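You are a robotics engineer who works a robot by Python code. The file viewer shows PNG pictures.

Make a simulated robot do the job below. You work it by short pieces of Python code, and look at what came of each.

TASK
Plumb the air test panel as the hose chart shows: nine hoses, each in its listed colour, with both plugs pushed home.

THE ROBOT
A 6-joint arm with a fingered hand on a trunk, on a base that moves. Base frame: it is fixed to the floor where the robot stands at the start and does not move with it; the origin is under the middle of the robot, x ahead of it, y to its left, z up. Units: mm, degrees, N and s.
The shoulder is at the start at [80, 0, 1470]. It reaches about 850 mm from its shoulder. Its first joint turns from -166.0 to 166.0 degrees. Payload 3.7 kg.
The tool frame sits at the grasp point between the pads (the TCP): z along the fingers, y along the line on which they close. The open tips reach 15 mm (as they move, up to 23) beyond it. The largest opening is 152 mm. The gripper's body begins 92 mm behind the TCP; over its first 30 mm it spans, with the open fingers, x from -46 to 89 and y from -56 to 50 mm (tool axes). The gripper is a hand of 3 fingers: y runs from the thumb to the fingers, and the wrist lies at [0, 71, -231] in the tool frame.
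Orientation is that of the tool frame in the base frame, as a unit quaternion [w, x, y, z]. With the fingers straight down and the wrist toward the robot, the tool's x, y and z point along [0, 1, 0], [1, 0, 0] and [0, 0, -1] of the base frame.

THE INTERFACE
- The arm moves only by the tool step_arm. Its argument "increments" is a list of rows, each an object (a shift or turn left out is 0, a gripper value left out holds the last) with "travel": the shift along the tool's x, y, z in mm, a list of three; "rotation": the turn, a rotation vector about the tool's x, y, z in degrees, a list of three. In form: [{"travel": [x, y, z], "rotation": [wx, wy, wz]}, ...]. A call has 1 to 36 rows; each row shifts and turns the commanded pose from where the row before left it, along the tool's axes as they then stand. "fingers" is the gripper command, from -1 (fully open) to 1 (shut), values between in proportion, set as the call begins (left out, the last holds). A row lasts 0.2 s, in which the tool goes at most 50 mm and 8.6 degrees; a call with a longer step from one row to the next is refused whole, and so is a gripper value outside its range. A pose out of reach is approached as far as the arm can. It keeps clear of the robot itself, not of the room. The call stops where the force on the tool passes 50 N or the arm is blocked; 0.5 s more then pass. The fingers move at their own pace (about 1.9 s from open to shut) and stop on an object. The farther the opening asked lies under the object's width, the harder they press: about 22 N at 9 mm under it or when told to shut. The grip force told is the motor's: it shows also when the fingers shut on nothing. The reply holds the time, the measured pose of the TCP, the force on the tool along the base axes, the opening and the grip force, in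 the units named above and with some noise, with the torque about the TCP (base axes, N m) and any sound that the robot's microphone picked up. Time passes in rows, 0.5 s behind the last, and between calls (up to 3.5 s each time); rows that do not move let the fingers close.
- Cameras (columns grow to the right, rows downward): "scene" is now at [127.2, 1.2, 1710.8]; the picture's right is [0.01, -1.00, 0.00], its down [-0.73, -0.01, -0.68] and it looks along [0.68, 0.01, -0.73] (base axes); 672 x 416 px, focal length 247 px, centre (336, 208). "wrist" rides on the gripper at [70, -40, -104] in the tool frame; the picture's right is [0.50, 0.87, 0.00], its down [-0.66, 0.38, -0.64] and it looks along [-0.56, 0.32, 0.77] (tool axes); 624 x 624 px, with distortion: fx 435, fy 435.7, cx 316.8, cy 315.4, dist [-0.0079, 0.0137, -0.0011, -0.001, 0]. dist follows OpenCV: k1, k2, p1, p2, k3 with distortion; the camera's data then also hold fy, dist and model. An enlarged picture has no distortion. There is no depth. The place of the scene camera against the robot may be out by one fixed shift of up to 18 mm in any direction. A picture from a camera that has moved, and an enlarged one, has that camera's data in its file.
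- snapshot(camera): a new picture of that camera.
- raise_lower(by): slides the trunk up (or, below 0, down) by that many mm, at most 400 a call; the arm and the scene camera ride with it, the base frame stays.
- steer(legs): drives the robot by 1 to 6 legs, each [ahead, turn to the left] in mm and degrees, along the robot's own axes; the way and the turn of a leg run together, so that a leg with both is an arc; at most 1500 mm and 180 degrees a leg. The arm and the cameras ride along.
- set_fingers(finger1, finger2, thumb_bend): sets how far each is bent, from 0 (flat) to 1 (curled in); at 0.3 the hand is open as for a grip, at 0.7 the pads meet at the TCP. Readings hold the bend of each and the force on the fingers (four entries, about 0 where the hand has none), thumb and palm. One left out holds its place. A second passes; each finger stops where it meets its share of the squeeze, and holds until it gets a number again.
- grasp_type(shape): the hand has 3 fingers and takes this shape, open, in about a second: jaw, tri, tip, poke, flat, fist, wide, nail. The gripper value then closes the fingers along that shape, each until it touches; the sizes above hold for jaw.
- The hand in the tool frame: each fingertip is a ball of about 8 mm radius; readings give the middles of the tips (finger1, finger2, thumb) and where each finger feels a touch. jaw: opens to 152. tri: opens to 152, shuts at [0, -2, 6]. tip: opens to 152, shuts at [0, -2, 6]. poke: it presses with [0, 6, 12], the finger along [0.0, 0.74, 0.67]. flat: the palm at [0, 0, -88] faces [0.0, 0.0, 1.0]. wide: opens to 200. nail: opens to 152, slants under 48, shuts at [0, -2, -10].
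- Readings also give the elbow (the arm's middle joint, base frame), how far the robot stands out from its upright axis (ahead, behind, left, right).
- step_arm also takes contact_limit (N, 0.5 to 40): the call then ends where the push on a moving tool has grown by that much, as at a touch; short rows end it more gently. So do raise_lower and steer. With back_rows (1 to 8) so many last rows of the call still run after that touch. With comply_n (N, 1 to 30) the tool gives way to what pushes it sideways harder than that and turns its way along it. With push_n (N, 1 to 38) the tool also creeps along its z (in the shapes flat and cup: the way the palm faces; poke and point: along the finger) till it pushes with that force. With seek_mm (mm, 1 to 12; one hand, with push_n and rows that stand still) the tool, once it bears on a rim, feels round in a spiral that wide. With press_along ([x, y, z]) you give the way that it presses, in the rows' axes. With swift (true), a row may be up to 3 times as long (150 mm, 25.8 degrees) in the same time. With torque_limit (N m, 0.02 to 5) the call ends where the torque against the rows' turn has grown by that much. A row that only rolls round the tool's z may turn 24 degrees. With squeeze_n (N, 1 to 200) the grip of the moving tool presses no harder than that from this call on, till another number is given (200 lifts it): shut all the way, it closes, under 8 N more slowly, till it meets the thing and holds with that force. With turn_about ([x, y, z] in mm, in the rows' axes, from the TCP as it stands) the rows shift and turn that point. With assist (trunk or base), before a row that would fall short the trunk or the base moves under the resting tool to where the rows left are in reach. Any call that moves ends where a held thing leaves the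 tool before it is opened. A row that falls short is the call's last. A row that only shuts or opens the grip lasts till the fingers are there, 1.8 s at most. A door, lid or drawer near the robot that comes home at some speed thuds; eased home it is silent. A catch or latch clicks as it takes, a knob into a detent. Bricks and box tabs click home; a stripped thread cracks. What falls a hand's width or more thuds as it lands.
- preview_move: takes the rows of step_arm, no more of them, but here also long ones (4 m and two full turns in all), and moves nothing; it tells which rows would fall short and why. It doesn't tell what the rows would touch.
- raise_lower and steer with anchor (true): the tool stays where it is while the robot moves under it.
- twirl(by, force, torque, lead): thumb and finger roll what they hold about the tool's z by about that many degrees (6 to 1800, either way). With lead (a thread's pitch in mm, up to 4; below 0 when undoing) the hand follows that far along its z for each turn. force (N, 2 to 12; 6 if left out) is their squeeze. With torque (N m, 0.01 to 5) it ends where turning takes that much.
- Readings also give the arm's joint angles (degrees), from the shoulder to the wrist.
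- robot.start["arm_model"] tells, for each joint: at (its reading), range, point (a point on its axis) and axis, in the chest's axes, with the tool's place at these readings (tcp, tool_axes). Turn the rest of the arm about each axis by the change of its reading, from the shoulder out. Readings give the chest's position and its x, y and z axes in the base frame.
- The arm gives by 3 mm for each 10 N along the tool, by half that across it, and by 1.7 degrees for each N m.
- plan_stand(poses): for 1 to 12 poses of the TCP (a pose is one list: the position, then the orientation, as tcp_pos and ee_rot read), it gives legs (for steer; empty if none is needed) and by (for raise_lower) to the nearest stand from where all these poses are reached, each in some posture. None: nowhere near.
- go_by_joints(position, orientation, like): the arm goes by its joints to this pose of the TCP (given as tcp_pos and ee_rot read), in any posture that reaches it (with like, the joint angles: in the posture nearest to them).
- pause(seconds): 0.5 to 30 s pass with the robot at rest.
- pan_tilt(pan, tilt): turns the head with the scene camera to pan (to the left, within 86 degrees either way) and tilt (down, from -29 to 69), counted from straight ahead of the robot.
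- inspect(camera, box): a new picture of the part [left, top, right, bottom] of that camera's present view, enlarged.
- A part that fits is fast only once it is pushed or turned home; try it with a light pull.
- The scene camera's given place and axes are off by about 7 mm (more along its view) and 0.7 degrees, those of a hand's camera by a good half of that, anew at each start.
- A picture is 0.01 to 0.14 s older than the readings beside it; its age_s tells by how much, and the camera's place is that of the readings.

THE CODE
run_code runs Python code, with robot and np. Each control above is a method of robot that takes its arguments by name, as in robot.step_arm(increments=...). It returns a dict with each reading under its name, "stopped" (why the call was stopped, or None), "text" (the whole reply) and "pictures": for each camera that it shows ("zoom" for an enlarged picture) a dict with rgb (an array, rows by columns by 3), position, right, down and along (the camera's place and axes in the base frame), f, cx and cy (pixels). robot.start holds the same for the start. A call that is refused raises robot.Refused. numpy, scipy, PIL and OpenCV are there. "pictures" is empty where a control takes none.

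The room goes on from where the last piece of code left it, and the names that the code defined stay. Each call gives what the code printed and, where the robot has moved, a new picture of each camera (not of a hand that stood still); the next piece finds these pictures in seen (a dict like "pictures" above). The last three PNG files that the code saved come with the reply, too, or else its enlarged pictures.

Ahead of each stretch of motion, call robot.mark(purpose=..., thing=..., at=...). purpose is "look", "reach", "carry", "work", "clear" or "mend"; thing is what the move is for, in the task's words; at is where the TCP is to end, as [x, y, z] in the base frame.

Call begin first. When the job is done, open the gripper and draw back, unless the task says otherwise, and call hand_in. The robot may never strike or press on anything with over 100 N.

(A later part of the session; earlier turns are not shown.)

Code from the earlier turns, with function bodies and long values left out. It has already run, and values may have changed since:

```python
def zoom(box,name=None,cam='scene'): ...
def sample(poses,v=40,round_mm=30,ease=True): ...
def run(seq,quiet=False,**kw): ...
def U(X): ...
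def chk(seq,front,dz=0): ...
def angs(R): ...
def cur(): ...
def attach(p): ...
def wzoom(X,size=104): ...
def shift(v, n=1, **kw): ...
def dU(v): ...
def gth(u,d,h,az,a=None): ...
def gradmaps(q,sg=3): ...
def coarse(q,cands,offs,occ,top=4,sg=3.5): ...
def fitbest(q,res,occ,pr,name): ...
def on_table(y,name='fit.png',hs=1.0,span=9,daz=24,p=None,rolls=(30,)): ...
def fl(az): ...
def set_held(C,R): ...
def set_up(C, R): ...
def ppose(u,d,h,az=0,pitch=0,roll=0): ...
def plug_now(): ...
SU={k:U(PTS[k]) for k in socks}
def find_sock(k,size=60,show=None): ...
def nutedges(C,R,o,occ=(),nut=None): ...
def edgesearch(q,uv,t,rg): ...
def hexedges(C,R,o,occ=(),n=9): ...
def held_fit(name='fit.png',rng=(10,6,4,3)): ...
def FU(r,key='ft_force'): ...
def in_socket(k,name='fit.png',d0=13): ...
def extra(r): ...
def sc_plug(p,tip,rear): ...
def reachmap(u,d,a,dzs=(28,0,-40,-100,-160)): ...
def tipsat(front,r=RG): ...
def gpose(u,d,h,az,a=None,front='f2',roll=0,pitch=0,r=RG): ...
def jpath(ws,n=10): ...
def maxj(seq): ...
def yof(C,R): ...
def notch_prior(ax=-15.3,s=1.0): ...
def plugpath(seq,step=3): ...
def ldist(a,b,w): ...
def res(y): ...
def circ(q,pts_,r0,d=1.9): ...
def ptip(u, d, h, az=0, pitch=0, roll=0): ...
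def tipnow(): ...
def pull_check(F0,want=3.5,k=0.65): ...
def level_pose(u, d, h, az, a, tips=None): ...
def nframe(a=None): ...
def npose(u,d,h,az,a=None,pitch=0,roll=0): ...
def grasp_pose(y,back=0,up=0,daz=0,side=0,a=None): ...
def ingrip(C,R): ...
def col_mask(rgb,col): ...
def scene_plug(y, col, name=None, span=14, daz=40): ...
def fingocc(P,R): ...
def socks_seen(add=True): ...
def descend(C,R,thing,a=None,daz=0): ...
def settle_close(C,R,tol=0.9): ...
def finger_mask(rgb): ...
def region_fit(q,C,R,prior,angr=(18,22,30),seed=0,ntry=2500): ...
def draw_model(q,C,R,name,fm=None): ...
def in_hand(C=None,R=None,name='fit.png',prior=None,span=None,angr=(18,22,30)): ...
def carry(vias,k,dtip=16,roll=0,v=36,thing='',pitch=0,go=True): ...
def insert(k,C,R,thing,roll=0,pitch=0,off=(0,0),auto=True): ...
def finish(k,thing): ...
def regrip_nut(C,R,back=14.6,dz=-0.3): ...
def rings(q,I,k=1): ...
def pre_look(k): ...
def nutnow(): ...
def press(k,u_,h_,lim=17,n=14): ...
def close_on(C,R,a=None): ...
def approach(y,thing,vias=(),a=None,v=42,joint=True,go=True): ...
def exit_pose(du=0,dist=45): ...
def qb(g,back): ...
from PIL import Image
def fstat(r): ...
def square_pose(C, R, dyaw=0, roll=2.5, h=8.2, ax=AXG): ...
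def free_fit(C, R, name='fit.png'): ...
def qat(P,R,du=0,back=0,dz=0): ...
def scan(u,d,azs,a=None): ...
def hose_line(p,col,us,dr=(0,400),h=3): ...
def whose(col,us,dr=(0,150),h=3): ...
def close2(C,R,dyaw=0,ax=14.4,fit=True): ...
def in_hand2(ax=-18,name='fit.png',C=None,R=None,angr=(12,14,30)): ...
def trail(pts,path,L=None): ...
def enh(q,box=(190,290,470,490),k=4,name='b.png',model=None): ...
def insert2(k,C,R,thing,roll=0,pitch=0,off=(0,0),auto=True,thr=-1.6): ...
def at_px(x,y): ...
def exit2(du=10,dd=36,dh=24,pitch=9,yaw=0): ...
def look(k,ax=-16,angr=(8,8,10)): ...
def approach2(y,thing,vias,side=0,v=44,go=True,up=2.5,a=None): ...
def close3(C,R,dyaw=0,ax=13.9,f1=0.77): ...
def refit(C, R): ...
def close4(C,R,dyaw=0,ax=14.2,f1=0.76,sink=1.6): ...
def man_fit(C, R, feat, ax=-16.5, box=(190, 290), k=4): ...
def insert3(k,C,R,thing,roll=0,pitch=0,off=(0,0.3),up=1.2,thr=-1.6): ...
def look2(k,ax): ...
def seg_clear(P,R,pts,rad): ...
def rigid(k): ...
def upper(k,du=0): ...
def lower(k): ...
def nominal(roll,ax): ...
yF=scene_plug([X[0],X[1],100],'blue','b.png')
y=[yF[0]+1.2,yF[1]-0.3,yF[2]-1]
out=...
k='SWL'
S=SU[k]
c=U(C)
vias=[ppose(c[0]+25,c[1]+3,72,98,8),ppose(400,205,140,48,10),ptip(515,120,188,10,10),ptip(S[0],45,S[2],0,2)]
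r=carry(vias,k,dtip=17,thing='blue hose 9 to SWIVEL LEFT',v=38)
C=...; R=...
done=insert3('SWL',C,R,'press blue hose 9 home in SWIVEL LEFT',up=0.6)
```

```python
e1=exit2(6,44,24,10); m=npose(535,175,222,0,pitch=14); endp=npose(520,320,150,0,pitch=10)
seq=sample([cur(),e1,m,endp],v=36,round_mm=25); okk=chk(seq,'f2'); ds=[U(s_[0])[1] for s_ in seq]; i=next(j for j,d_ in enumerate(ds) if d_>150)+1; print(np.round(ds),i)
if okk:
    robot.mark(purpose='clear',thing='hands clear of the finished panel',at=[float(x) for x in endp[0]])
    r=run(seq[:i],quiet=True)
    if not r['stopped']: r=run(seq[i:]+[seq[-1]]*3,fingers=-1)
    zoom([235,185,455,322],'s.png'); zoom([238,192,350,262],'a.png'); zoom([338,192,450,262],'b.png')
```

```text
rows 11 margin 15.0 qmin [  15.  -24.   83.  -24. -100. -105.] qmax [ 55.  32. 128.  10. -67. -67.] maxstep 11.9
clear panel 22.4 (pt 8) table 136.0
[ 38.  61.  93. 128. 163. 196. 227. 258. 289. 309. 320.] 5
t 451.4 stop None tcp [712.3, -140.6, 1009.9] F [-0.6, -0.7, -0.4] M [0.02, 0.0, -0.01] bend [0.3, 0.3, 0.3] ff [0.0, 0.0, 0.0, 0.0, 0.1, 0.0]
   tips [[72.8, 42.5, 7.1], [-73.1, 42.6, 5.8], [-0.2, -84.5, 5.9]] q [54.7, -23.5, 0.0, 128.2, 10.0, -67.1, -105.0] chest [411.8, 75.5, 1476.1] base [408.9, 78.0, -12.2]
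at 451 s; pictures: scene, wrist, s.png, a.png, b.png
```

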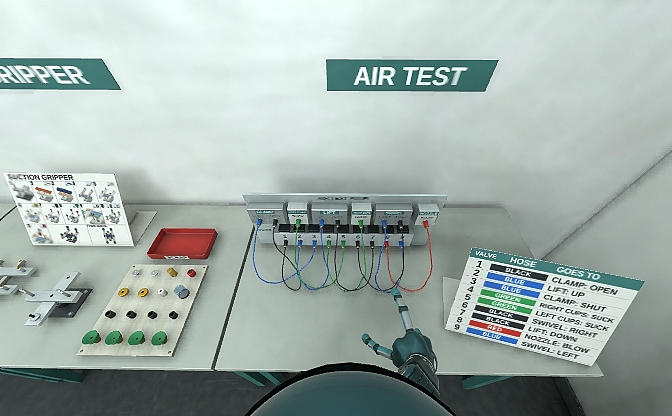

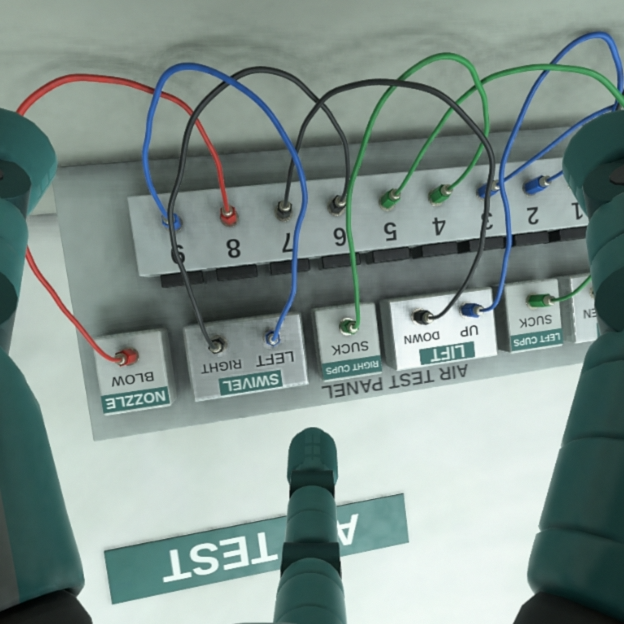

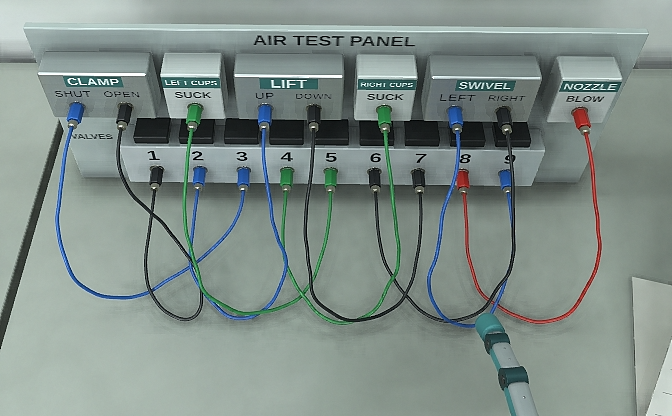

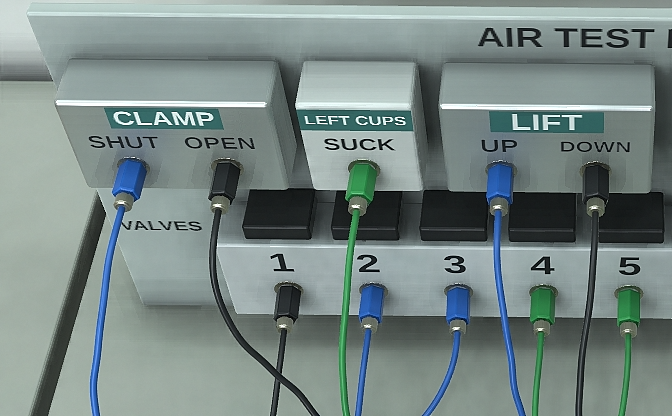

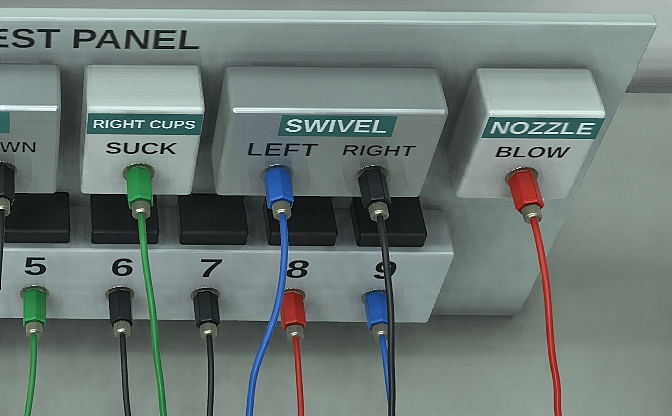

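```python
zoom([440,240,650,370],'s.png')
tiles=[zoom(b)['rgb'] for b in([250,210,306,245],[280,226,336,261],[330,226,386,261],[370,214,434,254])]
Image.fromarray(np.vstack([np.hstack(tiles[:2]),np.hstack(tiles[2:])])).save('a.png')
zoom([245,245,365,305],'b.png')
```

```text
at 451 s; pictures: s.png, a.png, b.png
```

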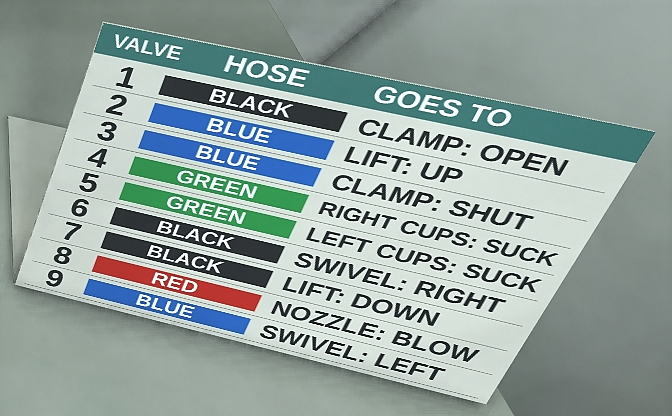

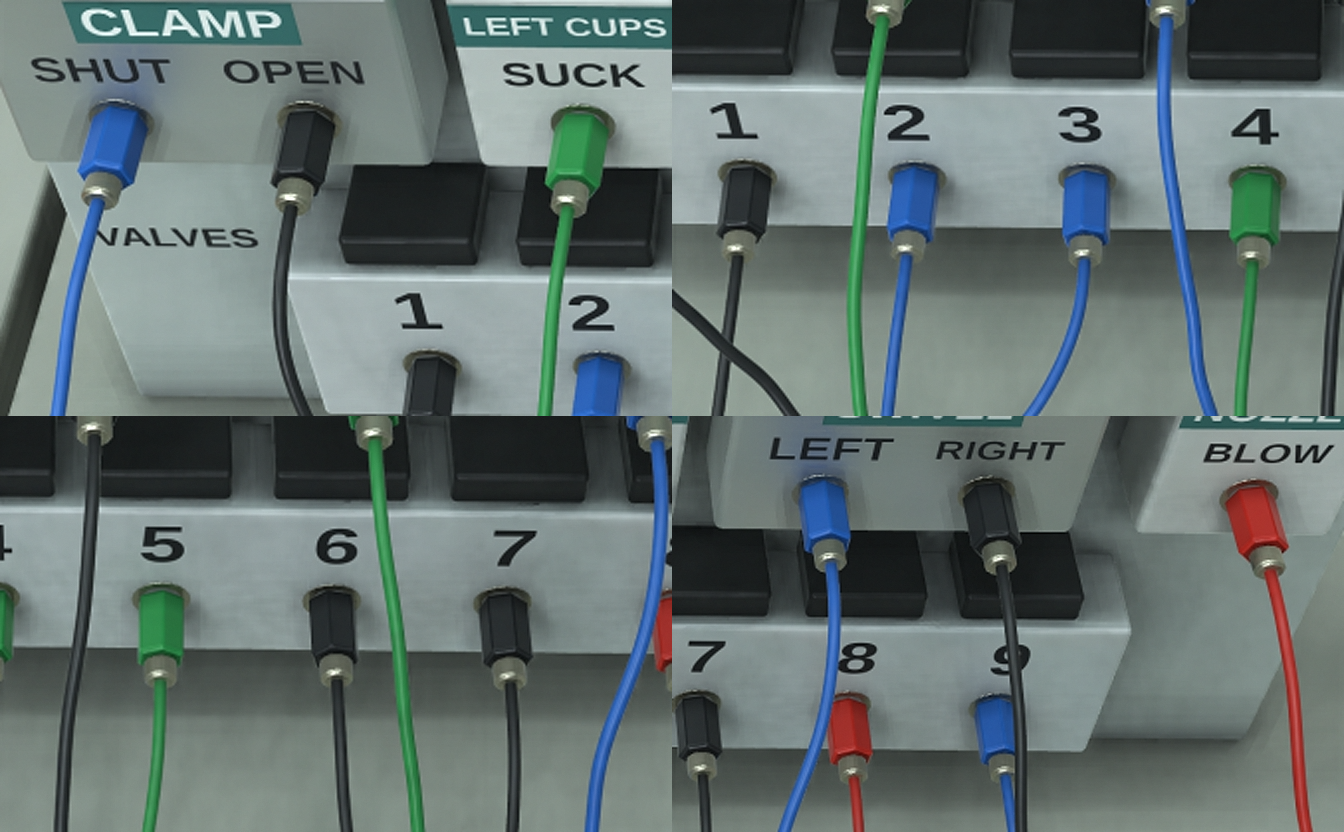

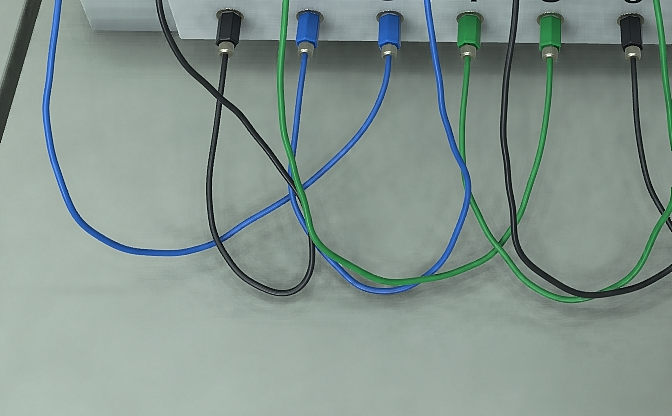

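Request:
hand_in()

```text
Handed in.
```

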